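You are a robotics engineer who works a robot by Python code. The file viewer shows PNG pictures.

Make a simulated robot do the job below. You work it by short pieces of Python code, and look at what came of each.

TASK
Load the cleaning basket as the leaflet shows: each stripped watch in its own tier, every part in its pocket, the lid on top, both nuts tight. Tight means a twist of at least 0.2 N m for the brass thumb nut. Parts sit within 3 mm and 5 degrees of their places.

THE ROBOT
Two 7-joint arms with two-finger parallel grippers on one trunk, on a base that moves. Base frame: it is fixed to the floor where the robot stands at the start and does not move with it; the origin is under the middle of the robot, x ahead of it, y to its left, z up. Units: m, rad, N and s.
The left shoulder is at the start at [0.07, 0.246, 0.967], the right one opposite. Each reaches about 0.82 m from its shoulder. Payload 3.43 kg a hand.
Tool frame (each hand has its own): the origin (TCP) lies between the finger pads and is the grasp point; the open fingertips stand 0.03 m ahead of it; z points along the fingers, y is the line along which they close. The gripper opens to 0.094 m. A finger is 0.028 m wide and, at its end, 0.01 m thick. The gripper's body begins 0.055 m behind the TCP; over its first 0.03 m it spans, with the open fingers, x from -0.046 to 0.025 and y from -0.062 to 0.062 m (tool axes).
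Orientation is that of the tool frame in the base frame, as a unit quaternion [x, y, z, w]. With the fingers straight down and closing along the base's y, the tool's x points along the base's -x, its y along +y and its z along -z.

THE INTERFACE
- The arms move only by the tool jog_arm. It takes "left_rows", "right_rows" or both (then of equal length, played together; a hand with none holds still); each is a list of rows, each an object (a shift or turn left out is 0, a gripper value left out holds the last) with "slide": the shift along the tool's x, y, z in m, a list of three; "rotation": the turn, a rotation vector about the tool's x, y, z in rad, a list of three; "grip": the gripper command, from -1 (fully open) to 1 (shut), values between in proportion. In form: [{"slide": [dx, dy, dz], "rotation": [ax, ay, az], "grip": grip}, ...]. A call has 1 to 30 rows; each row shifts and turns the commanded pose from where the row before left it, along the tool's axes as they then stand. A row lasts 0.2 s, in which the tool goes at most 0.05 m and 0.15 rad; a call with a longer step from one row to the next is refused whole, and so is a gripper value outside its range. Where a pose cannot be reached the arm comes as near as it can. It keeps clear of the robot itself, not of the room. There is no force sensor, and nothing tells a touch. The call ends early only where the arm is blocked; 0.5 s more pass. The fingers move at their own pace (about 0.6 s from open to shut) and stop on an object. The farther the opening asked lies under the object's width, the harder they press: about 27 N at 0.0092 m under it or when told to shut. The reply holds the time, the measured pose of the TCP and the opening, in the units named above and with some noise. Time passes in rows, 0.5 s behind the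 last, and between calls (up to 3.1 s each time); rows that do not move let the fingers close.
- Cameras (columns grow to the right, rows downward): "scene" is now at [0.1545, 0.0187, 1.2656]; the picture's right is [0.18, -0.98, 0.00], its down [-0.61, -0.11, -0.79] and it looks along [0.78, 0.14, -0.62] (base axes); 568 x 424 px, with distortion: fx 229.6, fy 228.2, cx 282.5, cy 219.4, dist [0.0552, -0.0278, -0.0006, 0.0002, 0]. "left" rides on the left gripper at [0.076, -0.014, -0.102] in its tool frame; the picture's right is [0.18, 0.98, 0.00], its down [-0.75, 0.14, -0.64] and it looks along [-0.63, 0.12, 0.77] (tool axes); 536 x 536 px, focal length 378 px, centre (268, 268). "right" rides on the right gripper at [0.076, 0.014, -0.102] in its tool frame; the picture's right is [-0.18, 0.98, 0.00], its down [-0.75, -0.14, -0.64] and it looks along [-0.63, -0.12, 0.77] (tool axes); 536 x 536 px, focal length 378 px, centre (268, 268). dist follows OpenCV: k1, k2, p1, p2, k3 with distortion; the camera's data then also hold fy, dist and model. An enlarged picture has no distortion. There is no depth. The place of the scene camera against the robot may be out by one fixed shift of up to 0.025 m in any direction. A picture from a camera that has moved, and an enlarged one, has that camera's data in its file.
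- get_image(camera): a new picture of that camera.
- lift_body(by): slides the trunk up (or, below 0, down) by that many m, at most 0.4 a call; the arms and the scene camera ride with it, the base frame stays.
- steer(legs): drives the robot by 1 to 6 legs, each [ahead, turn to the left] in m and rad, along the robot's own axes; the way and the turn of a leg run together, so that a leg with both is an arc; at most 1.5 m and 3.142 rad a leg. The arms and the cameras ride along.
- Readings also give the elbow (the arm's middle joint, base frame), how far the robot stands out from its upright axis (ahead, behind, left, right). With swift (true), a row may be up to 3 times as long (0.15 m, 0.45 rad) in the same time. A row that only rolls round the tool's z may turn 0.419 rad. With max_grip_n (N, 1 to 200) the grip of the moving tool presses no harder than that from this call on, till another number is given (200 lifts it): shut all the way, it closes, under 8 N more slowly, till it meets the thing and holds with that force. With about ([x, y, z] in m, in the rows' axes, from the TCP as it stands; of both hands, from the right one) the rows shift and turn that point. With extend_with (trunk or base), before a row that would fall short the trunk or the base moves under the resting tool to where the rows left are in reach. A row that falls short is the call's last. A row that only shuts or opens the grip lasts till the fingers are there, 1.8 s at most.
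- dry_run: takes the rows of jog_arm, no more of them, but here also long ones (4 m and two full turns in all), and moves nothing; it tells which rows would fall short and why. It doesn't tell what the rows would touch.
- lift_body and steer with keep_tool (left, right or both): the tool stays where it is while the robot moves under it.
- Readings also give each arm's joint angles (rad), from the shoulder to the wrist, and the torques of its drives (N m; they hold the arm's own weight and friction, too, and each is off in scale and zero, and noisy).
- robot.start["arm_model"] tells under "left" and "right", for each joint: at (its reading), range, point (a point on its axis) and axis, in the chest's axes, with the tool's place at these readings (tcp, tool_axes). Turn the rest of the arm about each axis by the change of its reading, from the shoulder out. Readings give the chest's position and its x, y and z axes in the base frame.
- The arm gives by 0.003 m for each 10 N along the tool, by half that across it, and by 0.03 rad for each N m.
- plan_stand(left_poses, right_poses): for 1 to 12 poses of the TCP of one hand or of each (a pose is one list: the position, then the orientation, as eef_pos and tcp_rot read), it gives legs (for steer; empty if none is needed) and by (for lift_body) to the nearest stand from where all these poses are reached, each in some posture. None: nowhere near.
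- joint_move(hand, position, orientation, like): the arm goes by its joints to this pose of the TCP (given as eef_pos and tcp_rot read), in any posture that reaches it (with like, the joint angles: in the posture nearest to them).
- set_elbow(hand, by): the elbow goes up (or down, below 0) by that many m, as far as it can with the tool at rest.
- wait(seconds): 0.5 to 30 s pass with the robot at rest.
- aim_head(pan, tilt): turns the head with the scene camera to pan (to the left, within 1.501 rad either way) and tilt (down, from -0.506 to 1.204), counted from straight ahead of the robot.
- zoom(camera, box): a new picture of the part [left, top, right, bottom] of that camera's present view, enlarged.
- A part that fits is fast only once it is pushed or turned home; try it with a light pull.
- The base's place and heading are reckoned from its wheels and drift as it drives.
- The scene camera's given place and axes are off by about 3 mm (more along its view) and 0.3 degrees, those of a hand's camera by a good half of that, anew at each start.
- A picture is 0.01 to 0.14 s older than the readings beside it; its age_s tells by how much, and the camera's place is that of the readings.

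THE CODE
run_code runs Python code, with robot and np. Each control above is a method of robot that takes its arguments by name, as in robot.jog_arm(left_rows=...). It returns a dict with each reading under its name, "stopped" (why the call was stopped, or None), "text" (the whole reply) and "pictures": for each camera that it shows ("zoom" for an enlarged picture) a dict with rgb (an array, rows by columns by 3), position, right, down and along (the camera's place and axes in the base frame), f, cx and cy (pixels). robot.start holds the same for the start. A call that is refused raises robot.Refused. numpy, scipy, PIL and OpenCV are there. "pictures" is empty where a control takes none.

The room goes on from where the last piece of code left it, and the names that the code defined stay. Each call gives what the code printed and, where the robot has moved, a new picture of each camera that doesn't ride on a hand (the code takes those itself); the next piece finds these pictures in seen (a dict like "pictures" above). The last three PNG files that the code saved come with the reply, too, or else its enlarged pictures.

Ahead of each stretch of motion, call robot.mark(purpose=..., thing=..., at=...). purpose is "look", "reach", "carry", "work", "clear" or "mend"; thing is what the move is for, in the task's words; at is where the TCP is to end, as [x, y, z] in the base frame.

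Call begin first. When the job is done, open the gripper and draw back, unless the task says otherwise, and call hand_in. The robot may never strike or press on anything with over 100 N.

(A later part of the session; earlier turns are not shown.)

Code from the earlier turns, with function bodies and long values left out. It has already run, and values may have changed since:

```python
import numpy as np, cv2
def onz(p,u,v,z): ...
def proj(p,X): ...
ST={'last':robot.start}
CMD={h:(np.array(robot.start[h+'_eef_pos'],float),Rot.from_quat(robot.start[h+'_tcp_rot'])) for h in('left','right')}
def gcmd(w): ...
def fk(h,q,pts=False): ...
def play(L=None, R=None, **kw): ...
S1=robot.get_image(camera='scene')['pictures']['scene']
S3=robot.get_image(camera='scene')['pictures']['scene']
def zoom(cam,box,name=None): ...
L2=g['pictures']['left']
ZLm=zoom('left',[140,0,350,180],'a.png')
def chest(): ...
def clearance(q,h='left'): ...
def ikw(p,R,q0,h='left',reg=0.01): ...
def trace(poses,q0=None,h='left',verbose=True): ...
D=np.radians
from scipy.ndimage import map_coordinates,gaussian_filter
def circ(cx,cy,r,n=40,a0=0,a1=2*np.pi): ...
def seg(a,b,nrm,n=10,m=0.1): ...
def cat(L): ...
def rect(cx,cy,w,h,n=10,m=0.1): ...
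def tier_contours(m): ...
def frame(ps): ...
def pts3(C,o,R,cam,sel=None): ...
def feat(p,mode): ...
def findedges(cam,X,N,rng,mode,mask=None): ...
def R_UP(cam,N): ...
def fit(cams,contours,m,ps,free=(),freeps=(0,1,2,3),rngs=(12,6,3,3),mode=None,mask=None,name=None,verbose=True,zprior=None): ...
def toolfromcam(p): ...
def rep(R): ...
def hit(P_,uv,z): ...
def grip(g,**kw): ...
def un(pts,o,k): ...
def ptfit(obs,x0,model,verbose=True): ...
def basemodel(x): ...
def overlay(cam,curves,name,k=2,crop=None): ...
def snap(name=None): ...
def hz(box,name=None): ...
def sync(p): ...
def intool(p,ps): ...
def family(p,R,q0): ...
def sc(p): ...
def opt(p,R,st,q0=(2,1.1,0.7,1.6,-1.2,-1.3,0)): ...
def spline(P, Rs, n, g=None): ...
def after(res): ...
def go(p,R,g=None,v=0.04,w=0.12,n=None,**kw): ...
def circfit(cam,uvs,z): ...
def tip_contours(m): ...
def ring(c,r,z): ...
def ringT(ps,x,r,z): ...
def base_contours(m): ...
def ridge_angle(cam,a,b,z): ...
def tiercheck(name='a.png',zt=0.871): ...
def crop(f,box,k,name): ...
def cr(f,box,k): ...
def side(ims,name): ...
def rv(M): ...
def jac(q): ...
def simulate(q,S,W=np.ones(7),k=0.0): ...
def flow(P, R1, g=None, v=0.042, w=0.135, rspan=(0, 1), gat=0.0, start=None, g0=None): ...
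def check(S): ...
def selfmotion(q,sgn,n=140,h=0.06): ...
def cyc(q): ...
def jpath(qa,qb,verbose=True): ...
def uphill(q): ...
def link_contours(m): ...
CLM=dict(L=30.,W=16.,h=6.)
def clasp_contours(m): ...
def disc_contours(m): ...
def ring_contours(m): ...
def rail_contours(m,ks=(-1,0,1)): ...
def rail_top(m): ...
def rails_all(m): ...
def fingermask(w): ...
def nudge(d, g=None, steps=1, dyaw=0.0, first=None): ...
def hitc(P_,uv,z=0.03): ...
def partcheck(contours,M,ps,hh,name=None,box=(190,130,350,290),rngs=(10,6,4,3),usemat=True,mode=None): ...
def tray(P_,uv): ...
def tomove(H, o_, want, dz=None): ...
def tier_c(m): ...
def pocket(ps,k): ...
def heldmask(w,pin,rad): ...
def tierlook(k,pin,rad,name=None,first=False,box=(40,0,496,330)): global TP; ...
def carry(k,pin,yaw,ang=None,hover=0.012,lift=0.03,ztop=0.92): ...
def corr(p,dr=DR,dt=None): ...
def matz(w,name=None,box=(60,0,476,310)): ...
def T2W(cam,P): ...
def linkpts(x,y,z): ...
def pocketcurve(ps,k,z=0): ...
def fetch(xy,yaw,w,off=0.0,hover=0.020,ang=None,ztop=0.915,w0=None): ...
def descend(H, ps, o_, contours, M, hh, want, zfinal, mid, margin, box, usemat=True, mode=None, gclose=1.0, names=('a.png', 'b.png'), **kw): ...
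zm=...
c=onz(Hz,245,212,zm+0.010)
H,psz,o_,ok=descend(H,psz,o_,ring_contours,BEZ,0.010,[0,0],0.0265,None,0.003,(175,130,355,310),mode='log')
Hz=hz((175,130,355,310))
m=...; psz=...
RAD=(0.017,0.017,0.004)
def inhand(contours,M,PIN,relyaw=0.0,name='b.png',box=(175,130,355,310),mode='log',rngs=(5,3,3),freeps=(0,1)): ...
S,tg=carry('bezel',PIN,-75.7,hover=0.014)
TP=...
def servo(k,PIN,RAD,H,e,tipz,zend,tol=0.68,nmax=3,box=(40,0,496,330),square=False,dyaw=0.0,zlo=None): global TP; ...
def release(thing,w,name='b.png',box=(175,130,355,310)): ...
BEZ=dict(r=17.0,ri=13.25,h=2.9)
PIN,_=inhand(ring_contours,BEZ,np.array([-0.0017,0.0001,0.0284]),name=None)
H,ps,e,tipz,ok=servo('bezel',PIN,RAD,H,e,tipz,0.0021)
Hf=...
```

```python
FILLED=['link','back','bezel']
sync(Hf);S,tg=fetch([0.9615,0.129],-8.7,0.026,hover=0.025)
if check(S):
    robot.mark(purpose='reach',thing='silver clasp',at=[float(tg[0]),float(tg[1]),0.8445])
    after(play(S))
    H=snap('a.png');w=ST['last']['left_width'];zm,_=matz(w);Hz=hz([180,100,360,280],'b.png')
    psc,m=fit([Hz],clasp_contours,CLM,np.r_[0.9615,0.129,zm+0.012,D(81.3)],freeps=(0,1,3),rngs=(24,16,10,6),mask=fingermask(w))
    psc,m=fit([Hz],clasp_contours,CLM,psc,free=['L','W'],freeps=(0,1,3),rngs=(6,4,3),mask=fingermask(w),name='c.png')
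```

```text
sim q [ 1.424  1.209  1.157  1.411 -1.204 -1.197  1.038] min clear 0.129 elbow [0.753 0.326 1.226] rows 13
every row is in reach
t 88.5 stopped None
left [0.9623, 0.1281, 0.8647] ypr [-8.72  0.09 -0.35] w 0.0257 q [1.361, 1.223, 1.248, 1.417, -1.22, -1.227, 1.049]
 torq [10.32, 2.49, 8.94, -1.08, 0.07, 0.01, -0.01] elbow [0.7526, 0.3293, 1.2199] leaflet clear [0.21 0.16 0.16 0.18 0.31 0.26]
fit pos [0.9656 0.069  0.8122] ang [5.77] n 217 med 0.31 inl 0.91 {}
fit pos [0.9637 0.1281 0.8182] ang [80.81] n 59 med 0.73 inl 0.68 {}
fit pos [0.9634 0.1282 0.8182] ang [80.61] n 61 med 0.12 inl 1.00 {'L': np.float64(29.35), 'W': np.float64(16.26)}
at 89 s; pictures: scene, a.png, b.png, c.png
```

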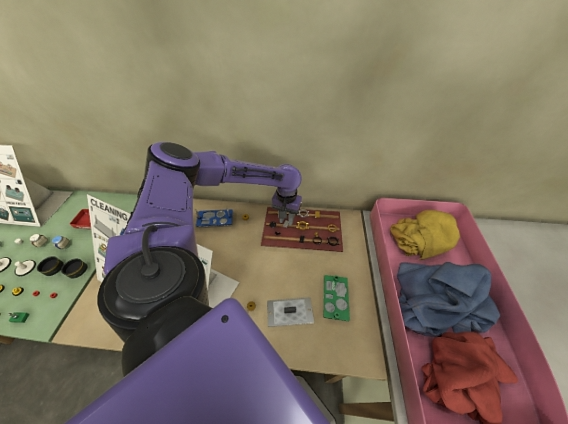

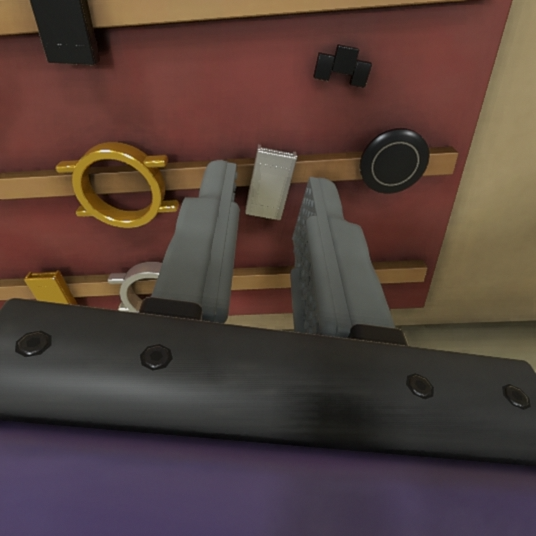

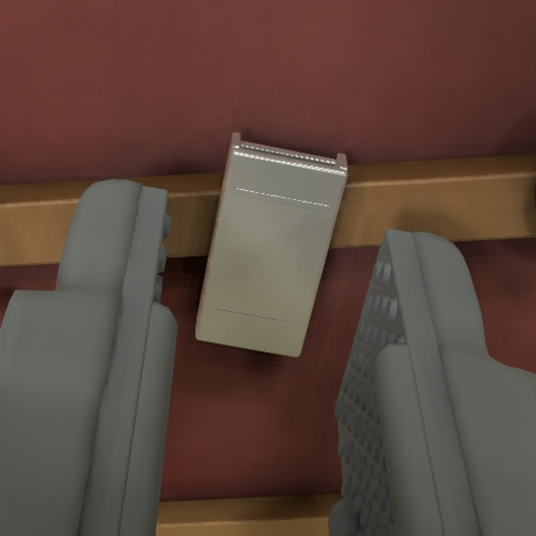

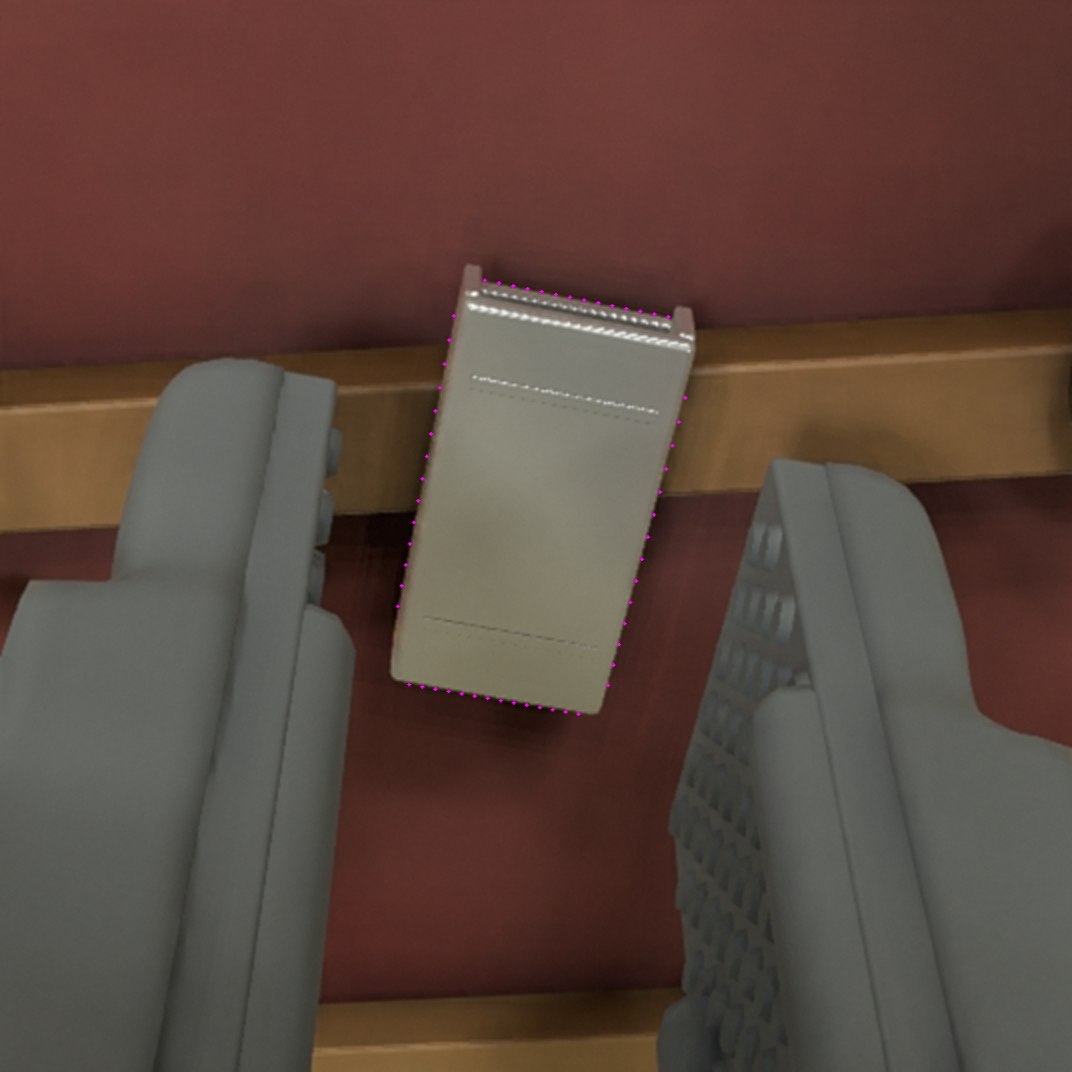

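```python
CLM=dict(L=30.25,W=16.25,h=6.,he=3.2)
def clasp_contours(m):
    L,W=m['L']/2,m['W']/2
    return [cat([seg((-L,-W),(L,-W),(0,-1),16,.08),seg((-L,W),(L,W),(0,1),16,.08)])+(0,-m['h'],1),cat([seg((-L,-W),(-L,W),(-1,0),12,.15),seg((L,-W),(L,W),(1,0),12,.15)])+(0,-m['he'],1)]
H,psc,o_=partcheck(clasp_contours,CLM,psc,0.012,None,box=(180,100,360,280),rngs=(5,3))
H,psc,o_,ok=descend(H,psc,o_,clasp_contours,CLM,0.012,[0,0],0.0255,None,0.003,(175,130,355,310))
```

```text
fit pos [0.9656 0.069  0.8122] ang [5.77] n 215 med 0.32 inl 0.90 {}
fit pos [0.9629 0.1282 0.8182] ang [80.6] n 59 med 0.36 inl 0.78 {}
in tool mm [-0.96  1.6  44.76] rel yaw 89.20 tool [0.9617 0.127  0.8629] [-8.6   0.02 -0.25]
t 89.8 stopped None
left [0.9639, 0.1283, 0.8433] ypr [-8.72  0.09 -0.35] w 0.0257 q [1.33, 1.185, 1.23, 1.361, -1.218, -1.173, 1.012]
 torq [10.15, 3.32, 8.58, -0.54, 0.01, 0.04, -0.01]
fit pos [0.9639 0.069  0.8114] ang [5.67] n 169 med 0.28 inl 0.89 {}
fit pos [0.961  0.1284 0.8174] ang [80.56] n 59 med 0.20 inl 0.78 {}
in tool mm [ 1.55  0.75 25.9 ] rel yaw 89.27 tool [0.9625 0.1275 0.8433] [-8.71 -0.05 -0.2 ]
t 90.3 stopped None
left [0.964, 0.1282, 0.8431] ypr [-8.72  0.09 -0.35] w 0.0151 q [1.33, 1.183, 1.23, 1.361, -1.216, -1.173, 1.011]
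fit pos [0.9638 0.069  0.8115] ang [5.68] n 165 med 0.23 inl 0.92 {}
fit pos [0.9615 0.1297 0.8175] ang [80.38] n 23 med 0.86 inl 0.57 {}
in tool mm [ 1.37  2.15 25.55] rel yaw 89.09 tool [0.9625 0.1275 0.843 ] [-8.71 -0.04 -0.2 ]
at 90 s; pictures: scene, a.png, b.png
```

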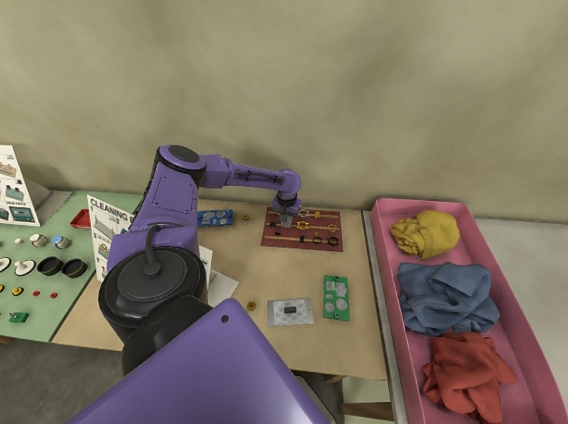

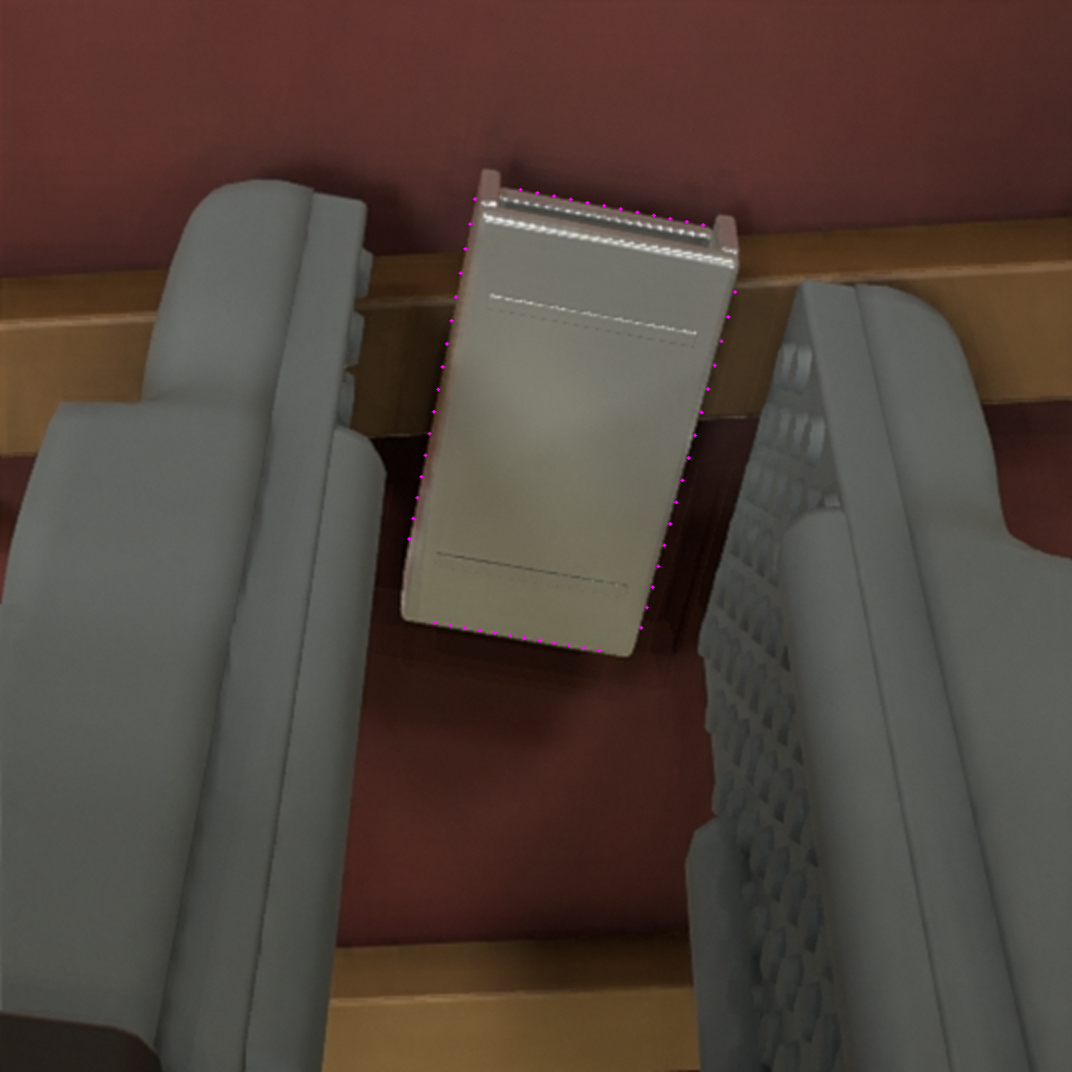

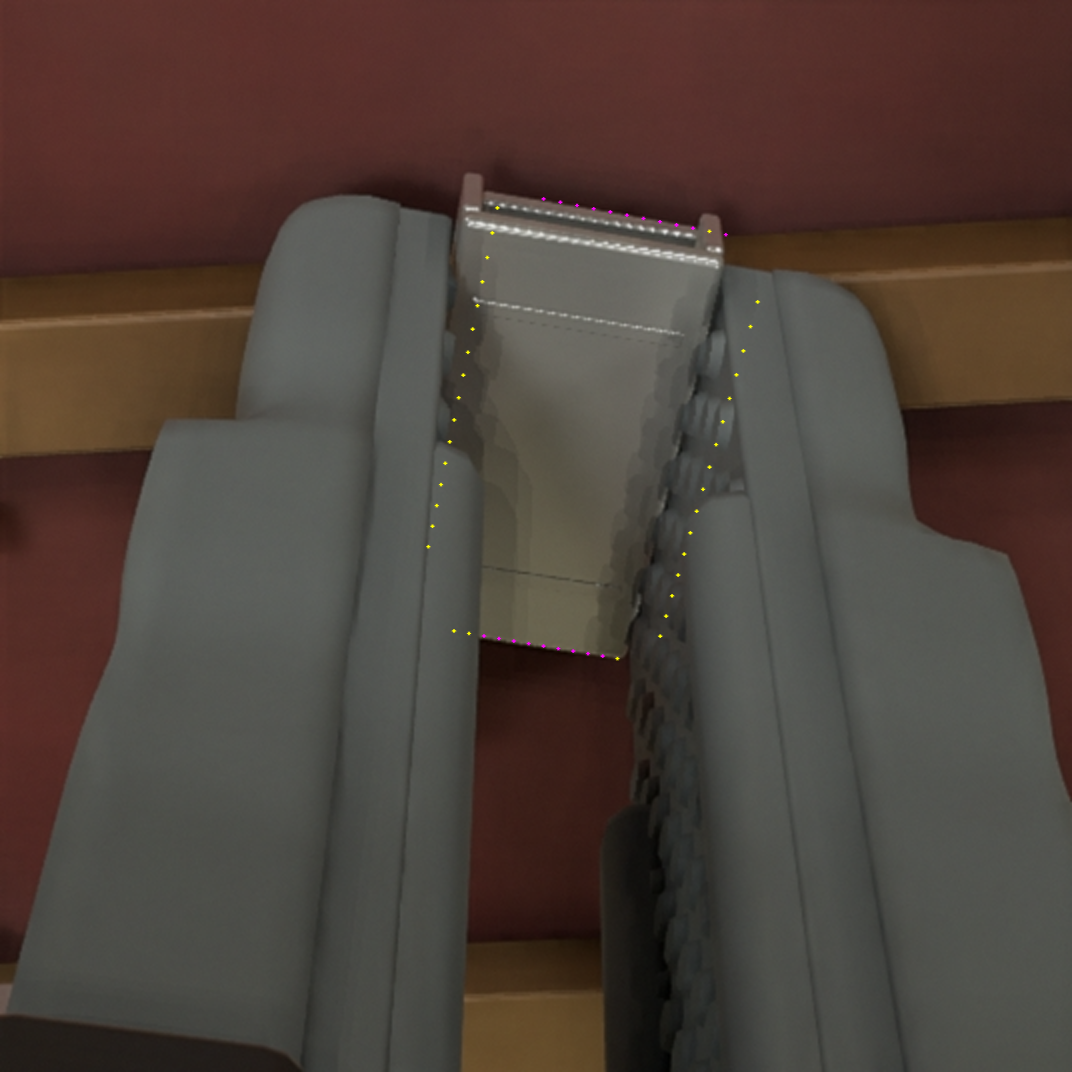

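```python
PIN=np.array([0.0014,0.0,0.0256]);RAD=(0.015,0.008,0.006)
def boxT(x,y,z,L,W,h): return np.vstack([np.c_[rect(x,y,L,W,12,0)[0],np.full(48,z)],np.c_[np.full(12,x+L/2),np.linspace(-W/2,W/2,12)+y,np.full(12,z+h)]])
sync(H);S,tg=carry('clasp',PIN,-75.6,hover=0.015)
if check(S):
    robot.mark(purpose='carry',thing='silver clasp',at=[float(tg[0]),float(tg[1]),0.8475])
    after(play(S))
    H,ps,e,tipz=tierlook('clasp',PIN,RAD,'a.png');TP=ps
    Hf=hz((175,130,355,310));overlay(Hf,[T2W(Hf,boxT(*PIN*1000,30.1,16.1,6))],'b.png')
```

```text
sim q [ 1.479  1.795  1.005  1.341 -1.076 -1.103 -0.884] min clear 0.095 elbow [0.638 0.449 1.242] rows 14
every row is in reach
t 93.7 stopped None
left [0.9148, 0.4432, 0.8619] ypr [-75.46   0.34  -0.12] w 0.0151 q [1.548, 1.803, 0.96, 1.335, -1.093, -1.129, -0.874]
 torq [2.16, -0.14, 7.87, -2.31, -0.02, 0.04, -0.03] elbow [0.634, 0.4519, 1.2403] leaflet clear [0.24 0.19 0.11 0.09 0.19 0.18]
fit pos [0.9419 0.4144 0.816 ] ang [14.53] n 81 med 0.27 inl 0.93 {}
pocket-part xy mm [-0.76 -3.  ] tips over tier 16.20 tier-tool yaw 90.05 tilt [ 0.29 -0.09]
at 94 s; pictures: scene, a.png, b.png
```

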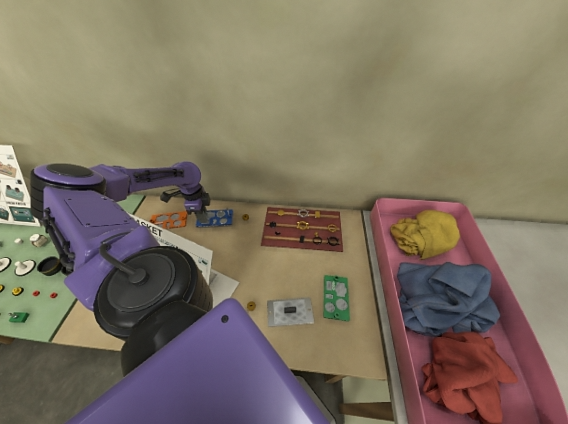

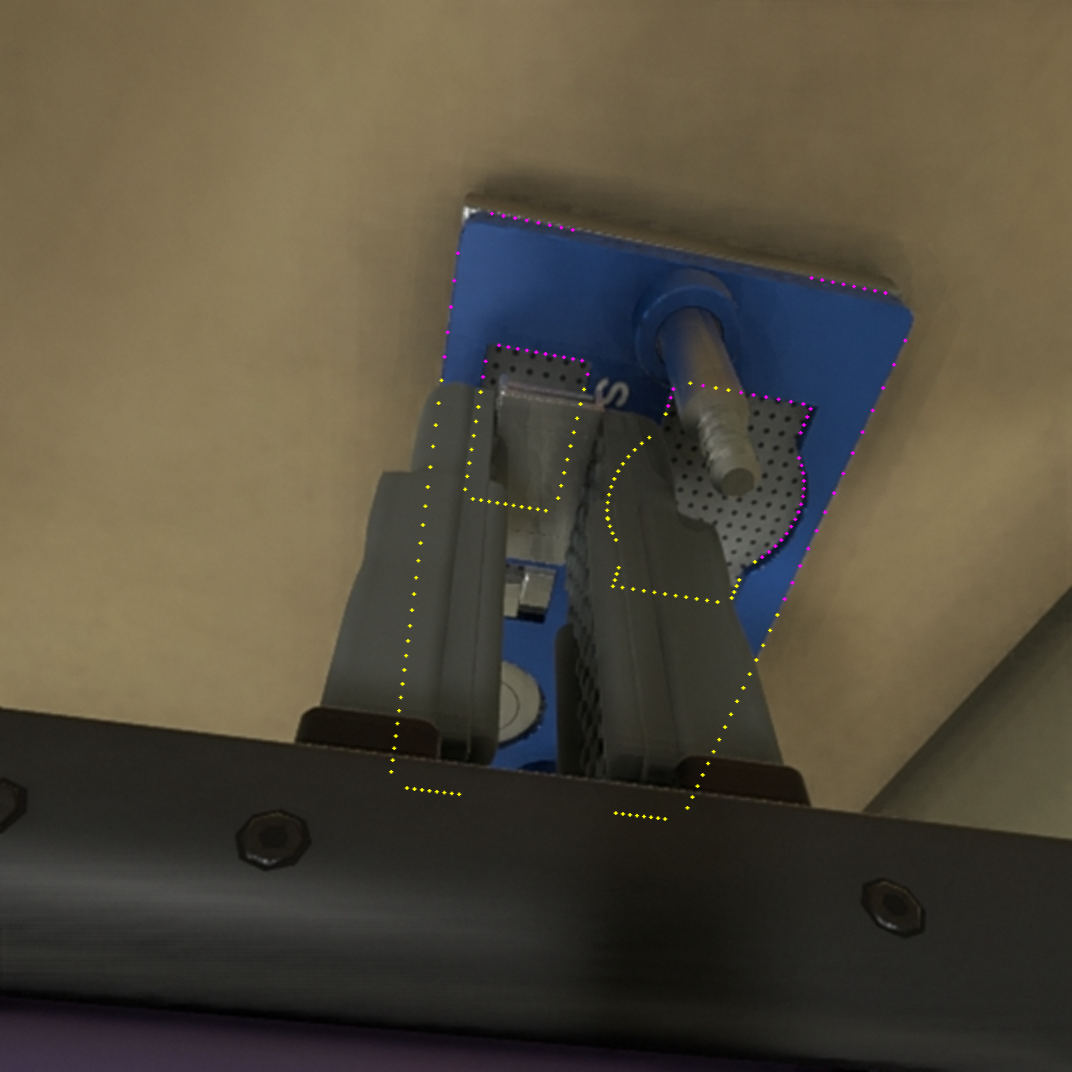

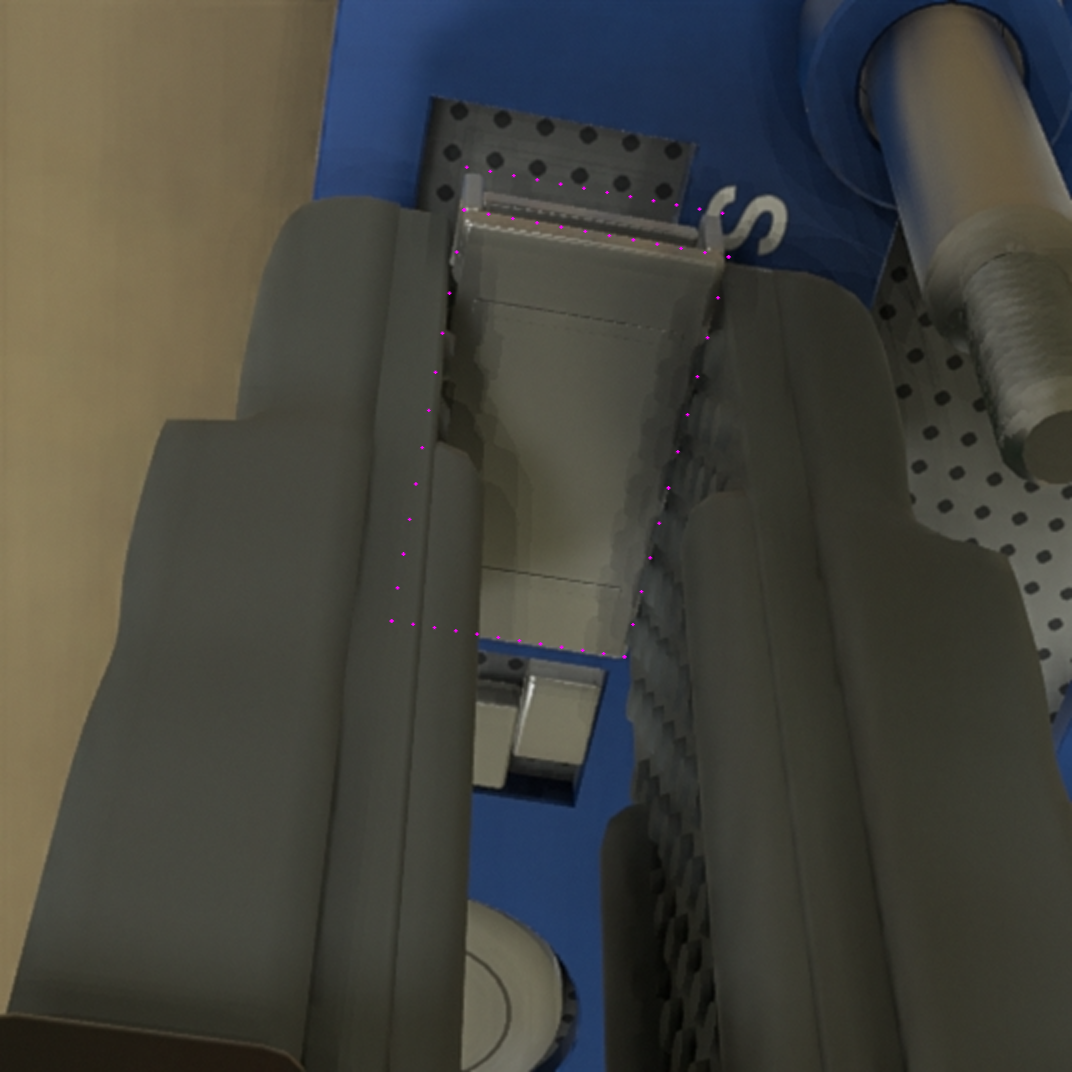

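```python
PIN=np.array([0.0012,0.0,0.0256])
H,ps,e,tipz=tierlook('clasp',PIN,RAD)
H,ps,e,tipz,ok=servo('clasp',PIN,RAD,H,e,tipz,0.0024,square=True,tol=0.62)
Hf=hz((175,130,355,310));overlay(Hf,[pocketcurve(ps,'clasp')],'a.png')
if ok: Hf=release('silver clasp',0.022)
```

```text
fit pos [0.9419 0.4144 0.816 ] ang [14.53] n 81 med 0.31 inl 0.93 {}
pocket-part xy mm [-0.81 -2.81] tips over tier 16.18 tier-tool yaw 90.05 tilt [ 0.29 -0.09]
t 94.5 stopped None
left [0.9146, 0.4391, 0.8475] ypr [-75.46   0.25  -0.05] w 0.0151 q [1.545, 1.77, 0.913, 1.316, -1.077, -1.073, -0.895]
 torq [1.98, 0.27, 7.42, -2.8, 0.0, 0.01, 0.06]
fit pos [0.9409 0.4136 0.8167] ang [14.38] n 80 med 0.24 inl 0.93 {}
pocket-part xy mm [-0.26  0.47] tips over tier 2.54 tier-tool yaw 89.97 tilt [0.15 0.08]
in tool [ 0.5  -0.15  6.94]
t 95.1 stopped None
left [0.9145, 0.4391, 0.8472] ypr [-75.46   0.34  -0.12] w 0.022 q [1.543, 1.768, 0.911, 1.314, -1.075, -1.072, -0.895]
at 95 s; pictures: scene, a.png, b.png
```

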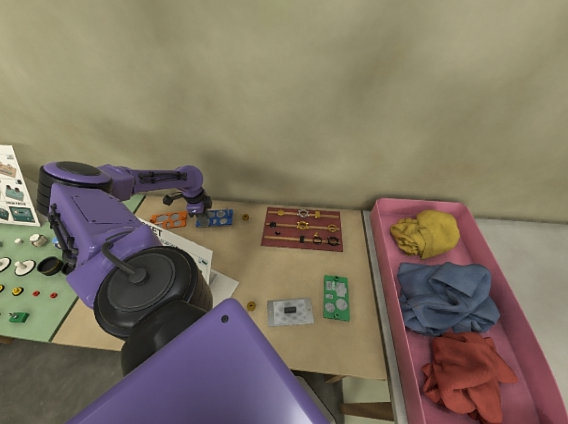

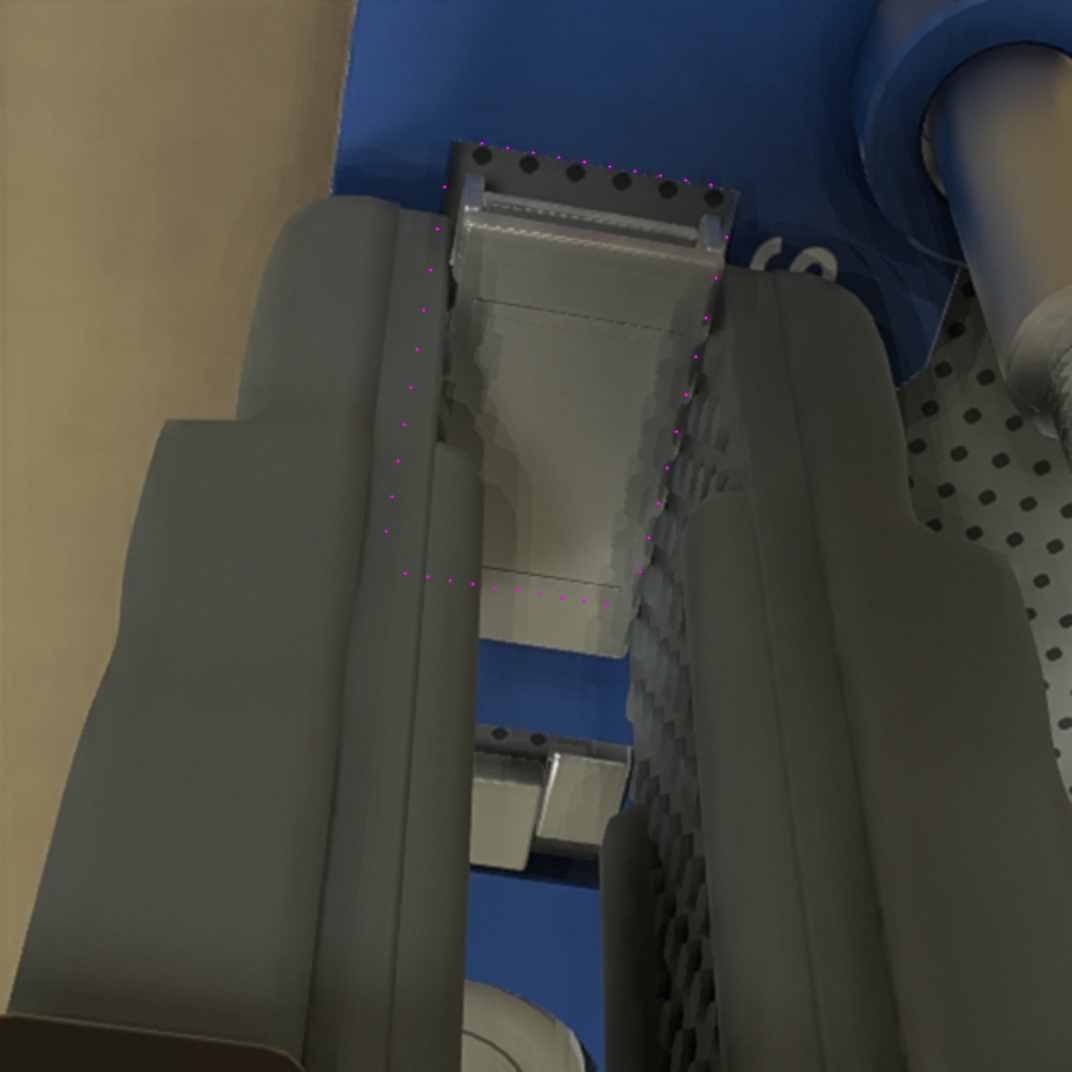

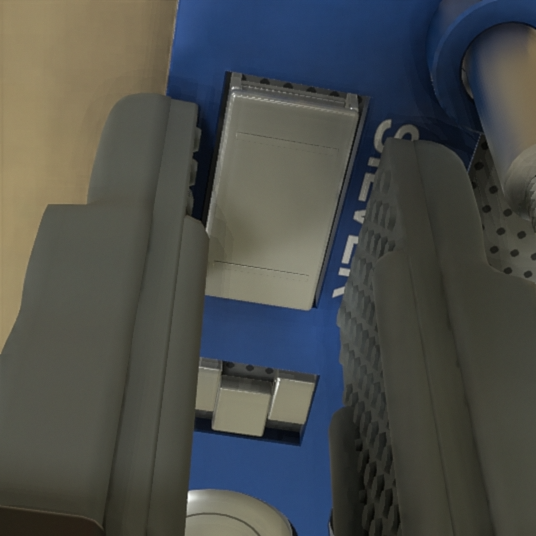

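```python
FILLED=['link','back','bezel','clasp']
nW=np.array([np.cos(D(5.5)),np.sin(D(5.5)),0]);tW=np.array([-nW[1],nW[0],0])
def wallimg(p,d,vr,zr,res=0.002):
    vv,zz=np.meshgrid(np.arange(vr[1],vr[0],-res),np.arange(zr[1],zr[0],-res));X=d*nW+vv.reshape(-1,1)*tW+np.c_[np.zeros((vv.size,2)),zz.ravel()]
    uv=proj(p,X).reshape(*vv.shape,2).astype(np.float32);g=np.log(p['rgb'].astype(np.float32).mean(2)+5);im=cv2.remap(g,uv[...,0],uv[...,1],cv2.INTER_LINEAR)
    return gaussian_filter(im,2)-gaussian_filter(im,10)
Sn=sc(robot.get_image(camera='scene')['pictures']['scene'])
def sweep(A,B,vr,zr):
    ds=np.arange(1.06,1.14,0.003);cs=[]
    for d in ds:
        a_,b_=wallimg(A,d,vr,zr),wallimg(B,d,vr,zr);cs.append(np.corrcoef(a_[10:-10,10:-10].ravel(),b_[10:-10,10:-10].ravel())[0,1])
    i=int(np.argmax(cs));print('best d %.3f corr %.2f'%(ds[i],cs[i]),np.round(cs[max(0,i-3):i+4],2))
sweep(sc(S1),Sn,(-0.25,0.15),(0.85,1.3));sweep(sc(S1),sc(S3),(-0.25,0.15),(0.85,1.3));sweep(sc(S1),corr(L2),(-0.1,0.15),(0.85,1.15));sweep(Sn,corr(L2),(-0.1,0.15),(0.85,1.15))
print('table edge',onz(corr(ZLm),84,497,0.801)@nW,onz(corr(ZLm),536,308,0.801)@nW,'case',np.array([1.031,0.070,0])@nW)
```

```text
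best d 1.090 corr 0.72 [0.68 0.7  0.72 0.72 0.72 0.71 0.69]
best d 1.090 corr 0.49 [0.48 0.49 0.49 0.49 0.49 0.48 0.47]
best d 1.087 corr 0.27 [0.18 0.23 0.27 0.27 0.25 0.2  0.14]
best d 1.084 corr 0.26 [0.24 0.25 0.26 0.26 0.26 0.24 0.21]
table edge 1.0828758645451622 1.0860082821309658 case 1.032962683192977
at 95 s; pictures: none, as the robot has not moved
```

```python
CASE=dict(r=18.,ri=14.6,h=9.,lx=22.5,ly=10.6,lw=3.,lt=1.5,lb=6.)
def case_contours(m):
    a_=np.arcsin((m['ly']+m['lw']/2+1.5)/m['r']);b_=np.arcsin((m['ly']-m['lw']/2-2)/m['r'])
    C=[cat([circ(0,0,m['r'],18,a_,np.pi-a_),circ(0,0,m['r'],18,np.pi+a_,2*np.pi-a_),circ(0,0,m['r'],8,-b_,b_),circ(0,0,m['r'],8,np.pi-b_,np.pi+b_)])+(0,-m['h'],1),circ(0,0,m['ri'],40)+(0,-m['h'],-1)]
    L=[]
    for sx in(1,-1):
        for sy in(1,-1):
            y0,y1=sy*(m['ly']-m['lw']/2),sy*(m['ly']+m['lw']/2)
            L+=[seg((sx*19,y0),(sx*(m['lx']-.7),y0),(0,-sy),4,0),seg((sx*18,y1),(sx*(m['lx']-.7),y1),(0,sy),4,0),seg((sx*m['lx'],y0),(sx*m['lx'],y1),(sx,0),2,.35)]
    C.append(cat(L)+(-m['lt'],-m['lb'],1));return C
sync(Hf);S,tg=fetch([1.0195,0.0705],-87.3,0.046,hover=0.028)
if check(S):
    robot.mark(purpose='reach',thing='silver case',at=[1.0276,0.071,0.8465])
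    after(play(S))
    H=snap('a.png');w=ST['last']['left_width'];zm,_=matz(w);Hz=hz([185,95,385,295],'b.png');zoom('scene',[255,150,365,232],'c.png')
```

```text
sim q [ 1.39   0.911  1.195  0.999 -1.02  -1.267 -0.452] min clear 0.094 elbow [0.777 0.245 1.208] rows 13
every row is in reach
t 98.3 stopped None
left [1.0216, 0.0688, 0.8626] ypr [-87.57   0.01  -0.32] w 0.0461 q [1.365, 0.902, 1.232, 0.981, -1.03, -1.285, -0.454]
 torq [13.02, 2.89, 7.01, -1.84, -0.03, 0.03, 0.01] elbow [0.7754, 0.2447, 1.2025] leaflet clear [0.21 0.16 0.17 0.22 0.39 0.37]
fit pos [0.9641 0.069  0.8123] ang [5.88] n 193 med 0.36 inl 0.91 {}
at 98 s; pictures: scene, a.png, b.png, c.png
```

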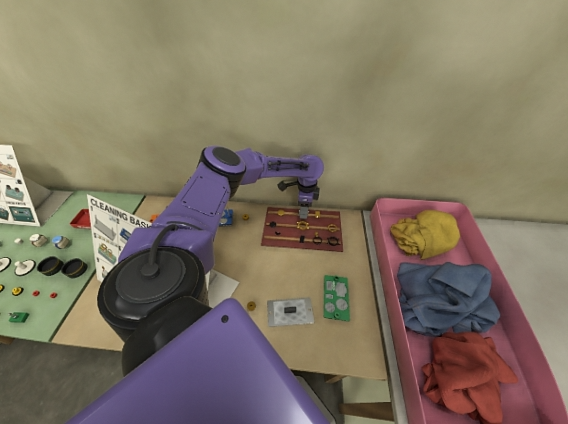

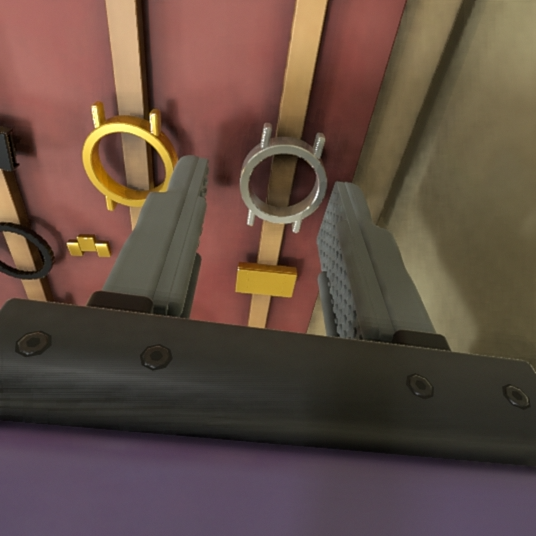

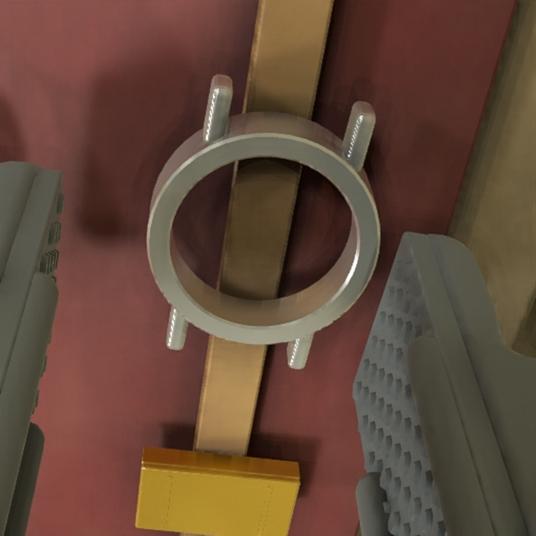

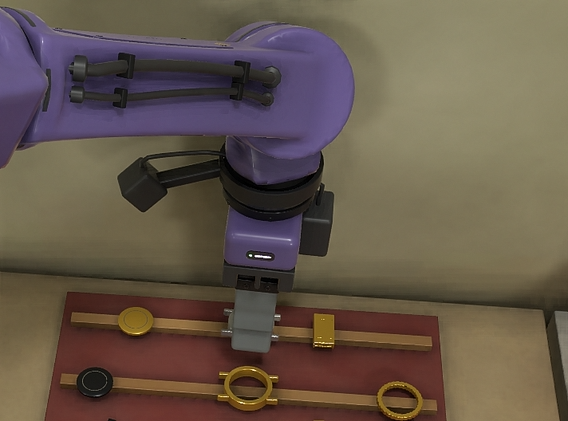

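```python
c=onz(Hz,264,238,zm+0.015)
psk,m=fit([Hz],case_contours,CASE,np.r_[c,D(2.7)],freeps=(0,1,3),rngs=(12,8,5),mode='log',mask=fingermask(w))
psk,m=fit([Hz],case_contours,CASE,psk,free=['r','ri','h','lx','ly','lw'],freeps=(0,1,3),rngs=(5,4,3),mode='log',mask=fingermask(w),name='a.png')
print('case d',psk[:3]@nW,'edge',onz(H,463,0,zm-0.005)@nW,onz(H,382,190,zm-0.005)@nW, 'band',onz(H,475,0,zm-0.005)@nW)
q=np.array(ST['last']['left_joint angles']);c_,Rc=chest();J=jac(q);t_,B,P=fk('left',q,True);Pw=Rc.apply(P)+c_;ax6=Rc.apply(J[3:,5]);print(Pw[5],ax6)
Zs=sc(zoom('scene',[255,150,365,232]))
u=np.cross(ax6,[0,0,1]);u/=np.linalg.norm(u);v=np.cross(ax6,u);aa_=D(np.arange(0,360,8));sg=np.sign(ax6[2])
cur=[Pw[5]+sg*ax6*k+0.04*(np.outer(np.cos(aa_),u)+np.outer(np.sin(aa_),v)) for k in(0.0,0.05)]
print([(x@nW).max() for x in cur]);overlay(Zs,cur+[Pw[5][None]],'b.png')
```

```text
fit pos [1.0265 0.072  0.8213] ang [2.95] n 133 med 0.49 inl 0.82 {}
fit pos [1.0264 0.0723 0.8213] ang [2.91] n 139 med 0.20 inl 0.99 {'r': np.float64(18.09), 'ri': np.float64(14.38), 'h': np.float64(7.88), 'lx': np.float64(22.54), 'ly': np.float64(10.51), 'lw': np.float64(3.0)}
case d 1.0286401362905857 edge 1.0816133558810703 1.0780657116238122 band 1.085787341950005
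[1.0206 0.0686 1.0522] [-0.7587 -0.4141  0.5028]
[np.float64(1.04675488198455), np.float64(1.0070085357548695)]
at 98 s; pictures: a.png, b.png
```

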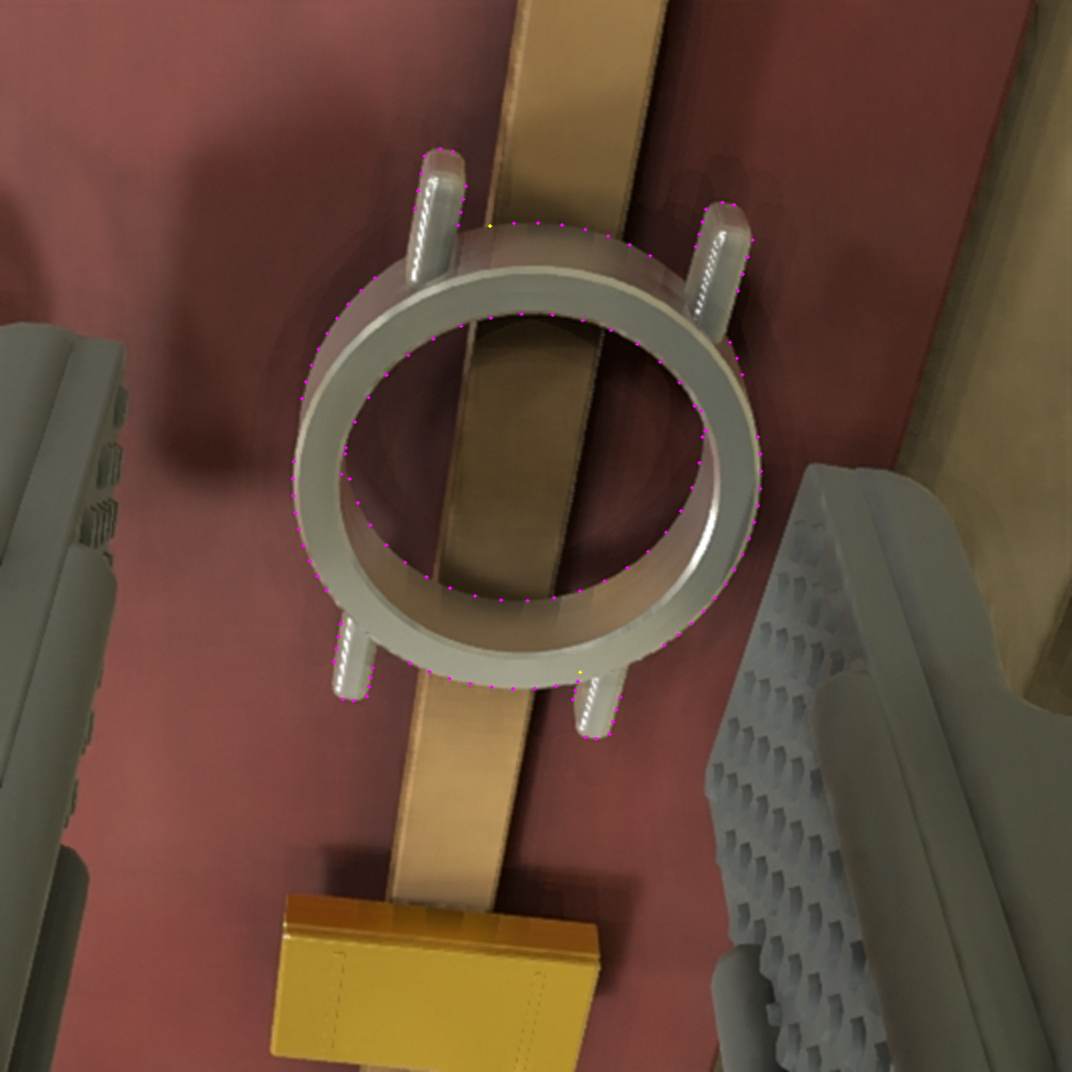

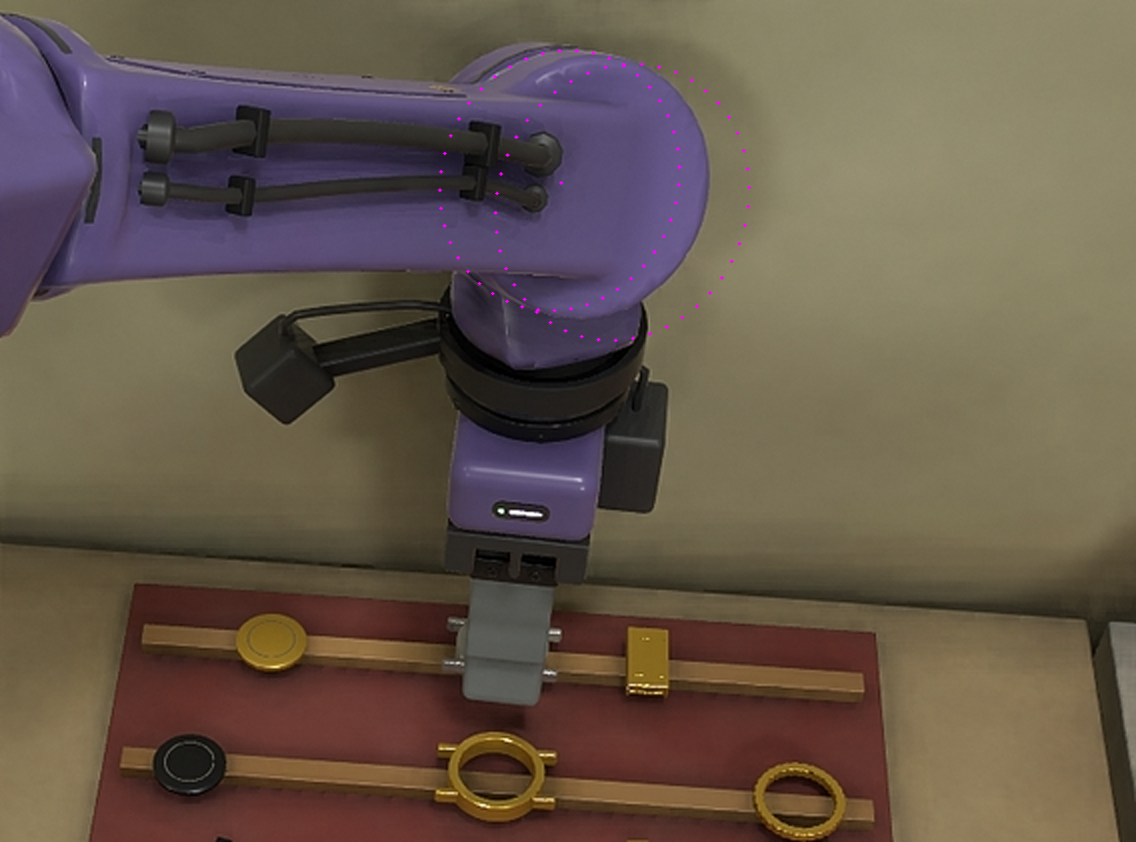

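```python
CASE=dict(r=18.07,ri=14.38,h=7.9,lx=22.5,ly=10.5,lw=3.,lt=1.0,lb=5.5)
BX=(165,120,365,320)
H,psk,o_=partcheck(case_contours,CASE,psk,0.014,None,box=(185,95,385,295),mode='log',rngs=(6,4,3))
sync(H);d=tomove(H,o_,[0,0.0005,0.0255]);nudge(d,first=0.3,steps=1)
H,psk,o_=partcheck(case_contours,CASE,psk,0.014,'a.png',box=BX,mode='log',rngs=(10,6,4,3))
if abs(o_[1])<0.003 and 0.024<o_[2]<0.0272:
    grip(1.0)
    t,R=H['tool'];H,psk,o_=partcheck(case_contours,CASE,np.r_[psk[:3]+R.apply([0,-o_[1],0]),psk[3]],0.014,'b.png',box=BX,mode='log',rngs=(8,5,3))
```

```text
fit pos [0.9641 0.069  0.8123] ang [5.87] n 193 med 0.35 inl 0.90 {}
fit pos [1.0265 0.0718 0.8203] ang [2.88] n 134 med 0.48 inl 0.73 {}
in tool mm [ 1.31  6.71 43.12] rel yaw 90.19 tool [1.02   0.0701 0.8635] [-87.31   0.09  -0.19]
t 99.1 stopped None
left [1.0259, 0.071, 0.8448] ypr [-87.57   0.01  -0.32] w 0.0461 q [1.318, 0.853, 1.236, 0.887, -1.005, -1.253, -0.515]
 torq [13.19, 2.5, 6.46, -2.9, -0.03, 0.02, -0.04]
fit pos [0.9633 0.069  0.8121] ang [5.67] n 173 med 0.30 inl 0.92 {}
fit pos [1.0258 0.071  0.8201] ang [2.7] n 131 med 0.66 inl 0.64 {}
in tool mm [-0.41  1.21 24.87] rel yaw 90.16 tool [1.0246 0.0713 0.845 ] [-87.46   0.08  -0.16]
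t 100.0 stopped None
left [1.0259, 0.0712, 0.8452] ypr [-87.57   0.01  -0.32] w 0.0349 q [1.319, 0.853, 1.234, 0.887, -1.005, -1.253, -0.515]
fit pos [0.9634 0.069  0.8122] ang [5.68] n 195 med 0.28 inl 0.93 {}
fit pos [1.0248 0.0706 0.8202] ang [3.01] n 105 med 1.08 inl 0.45 {}
in tool mm [-1.01  0.18 25.17] rel yaw 90.48 tool [1.0247 0.0716 0.8454] [-87.47   0.08  -0.15]
at 100 s; pictures: scene, a.png, b.png
```

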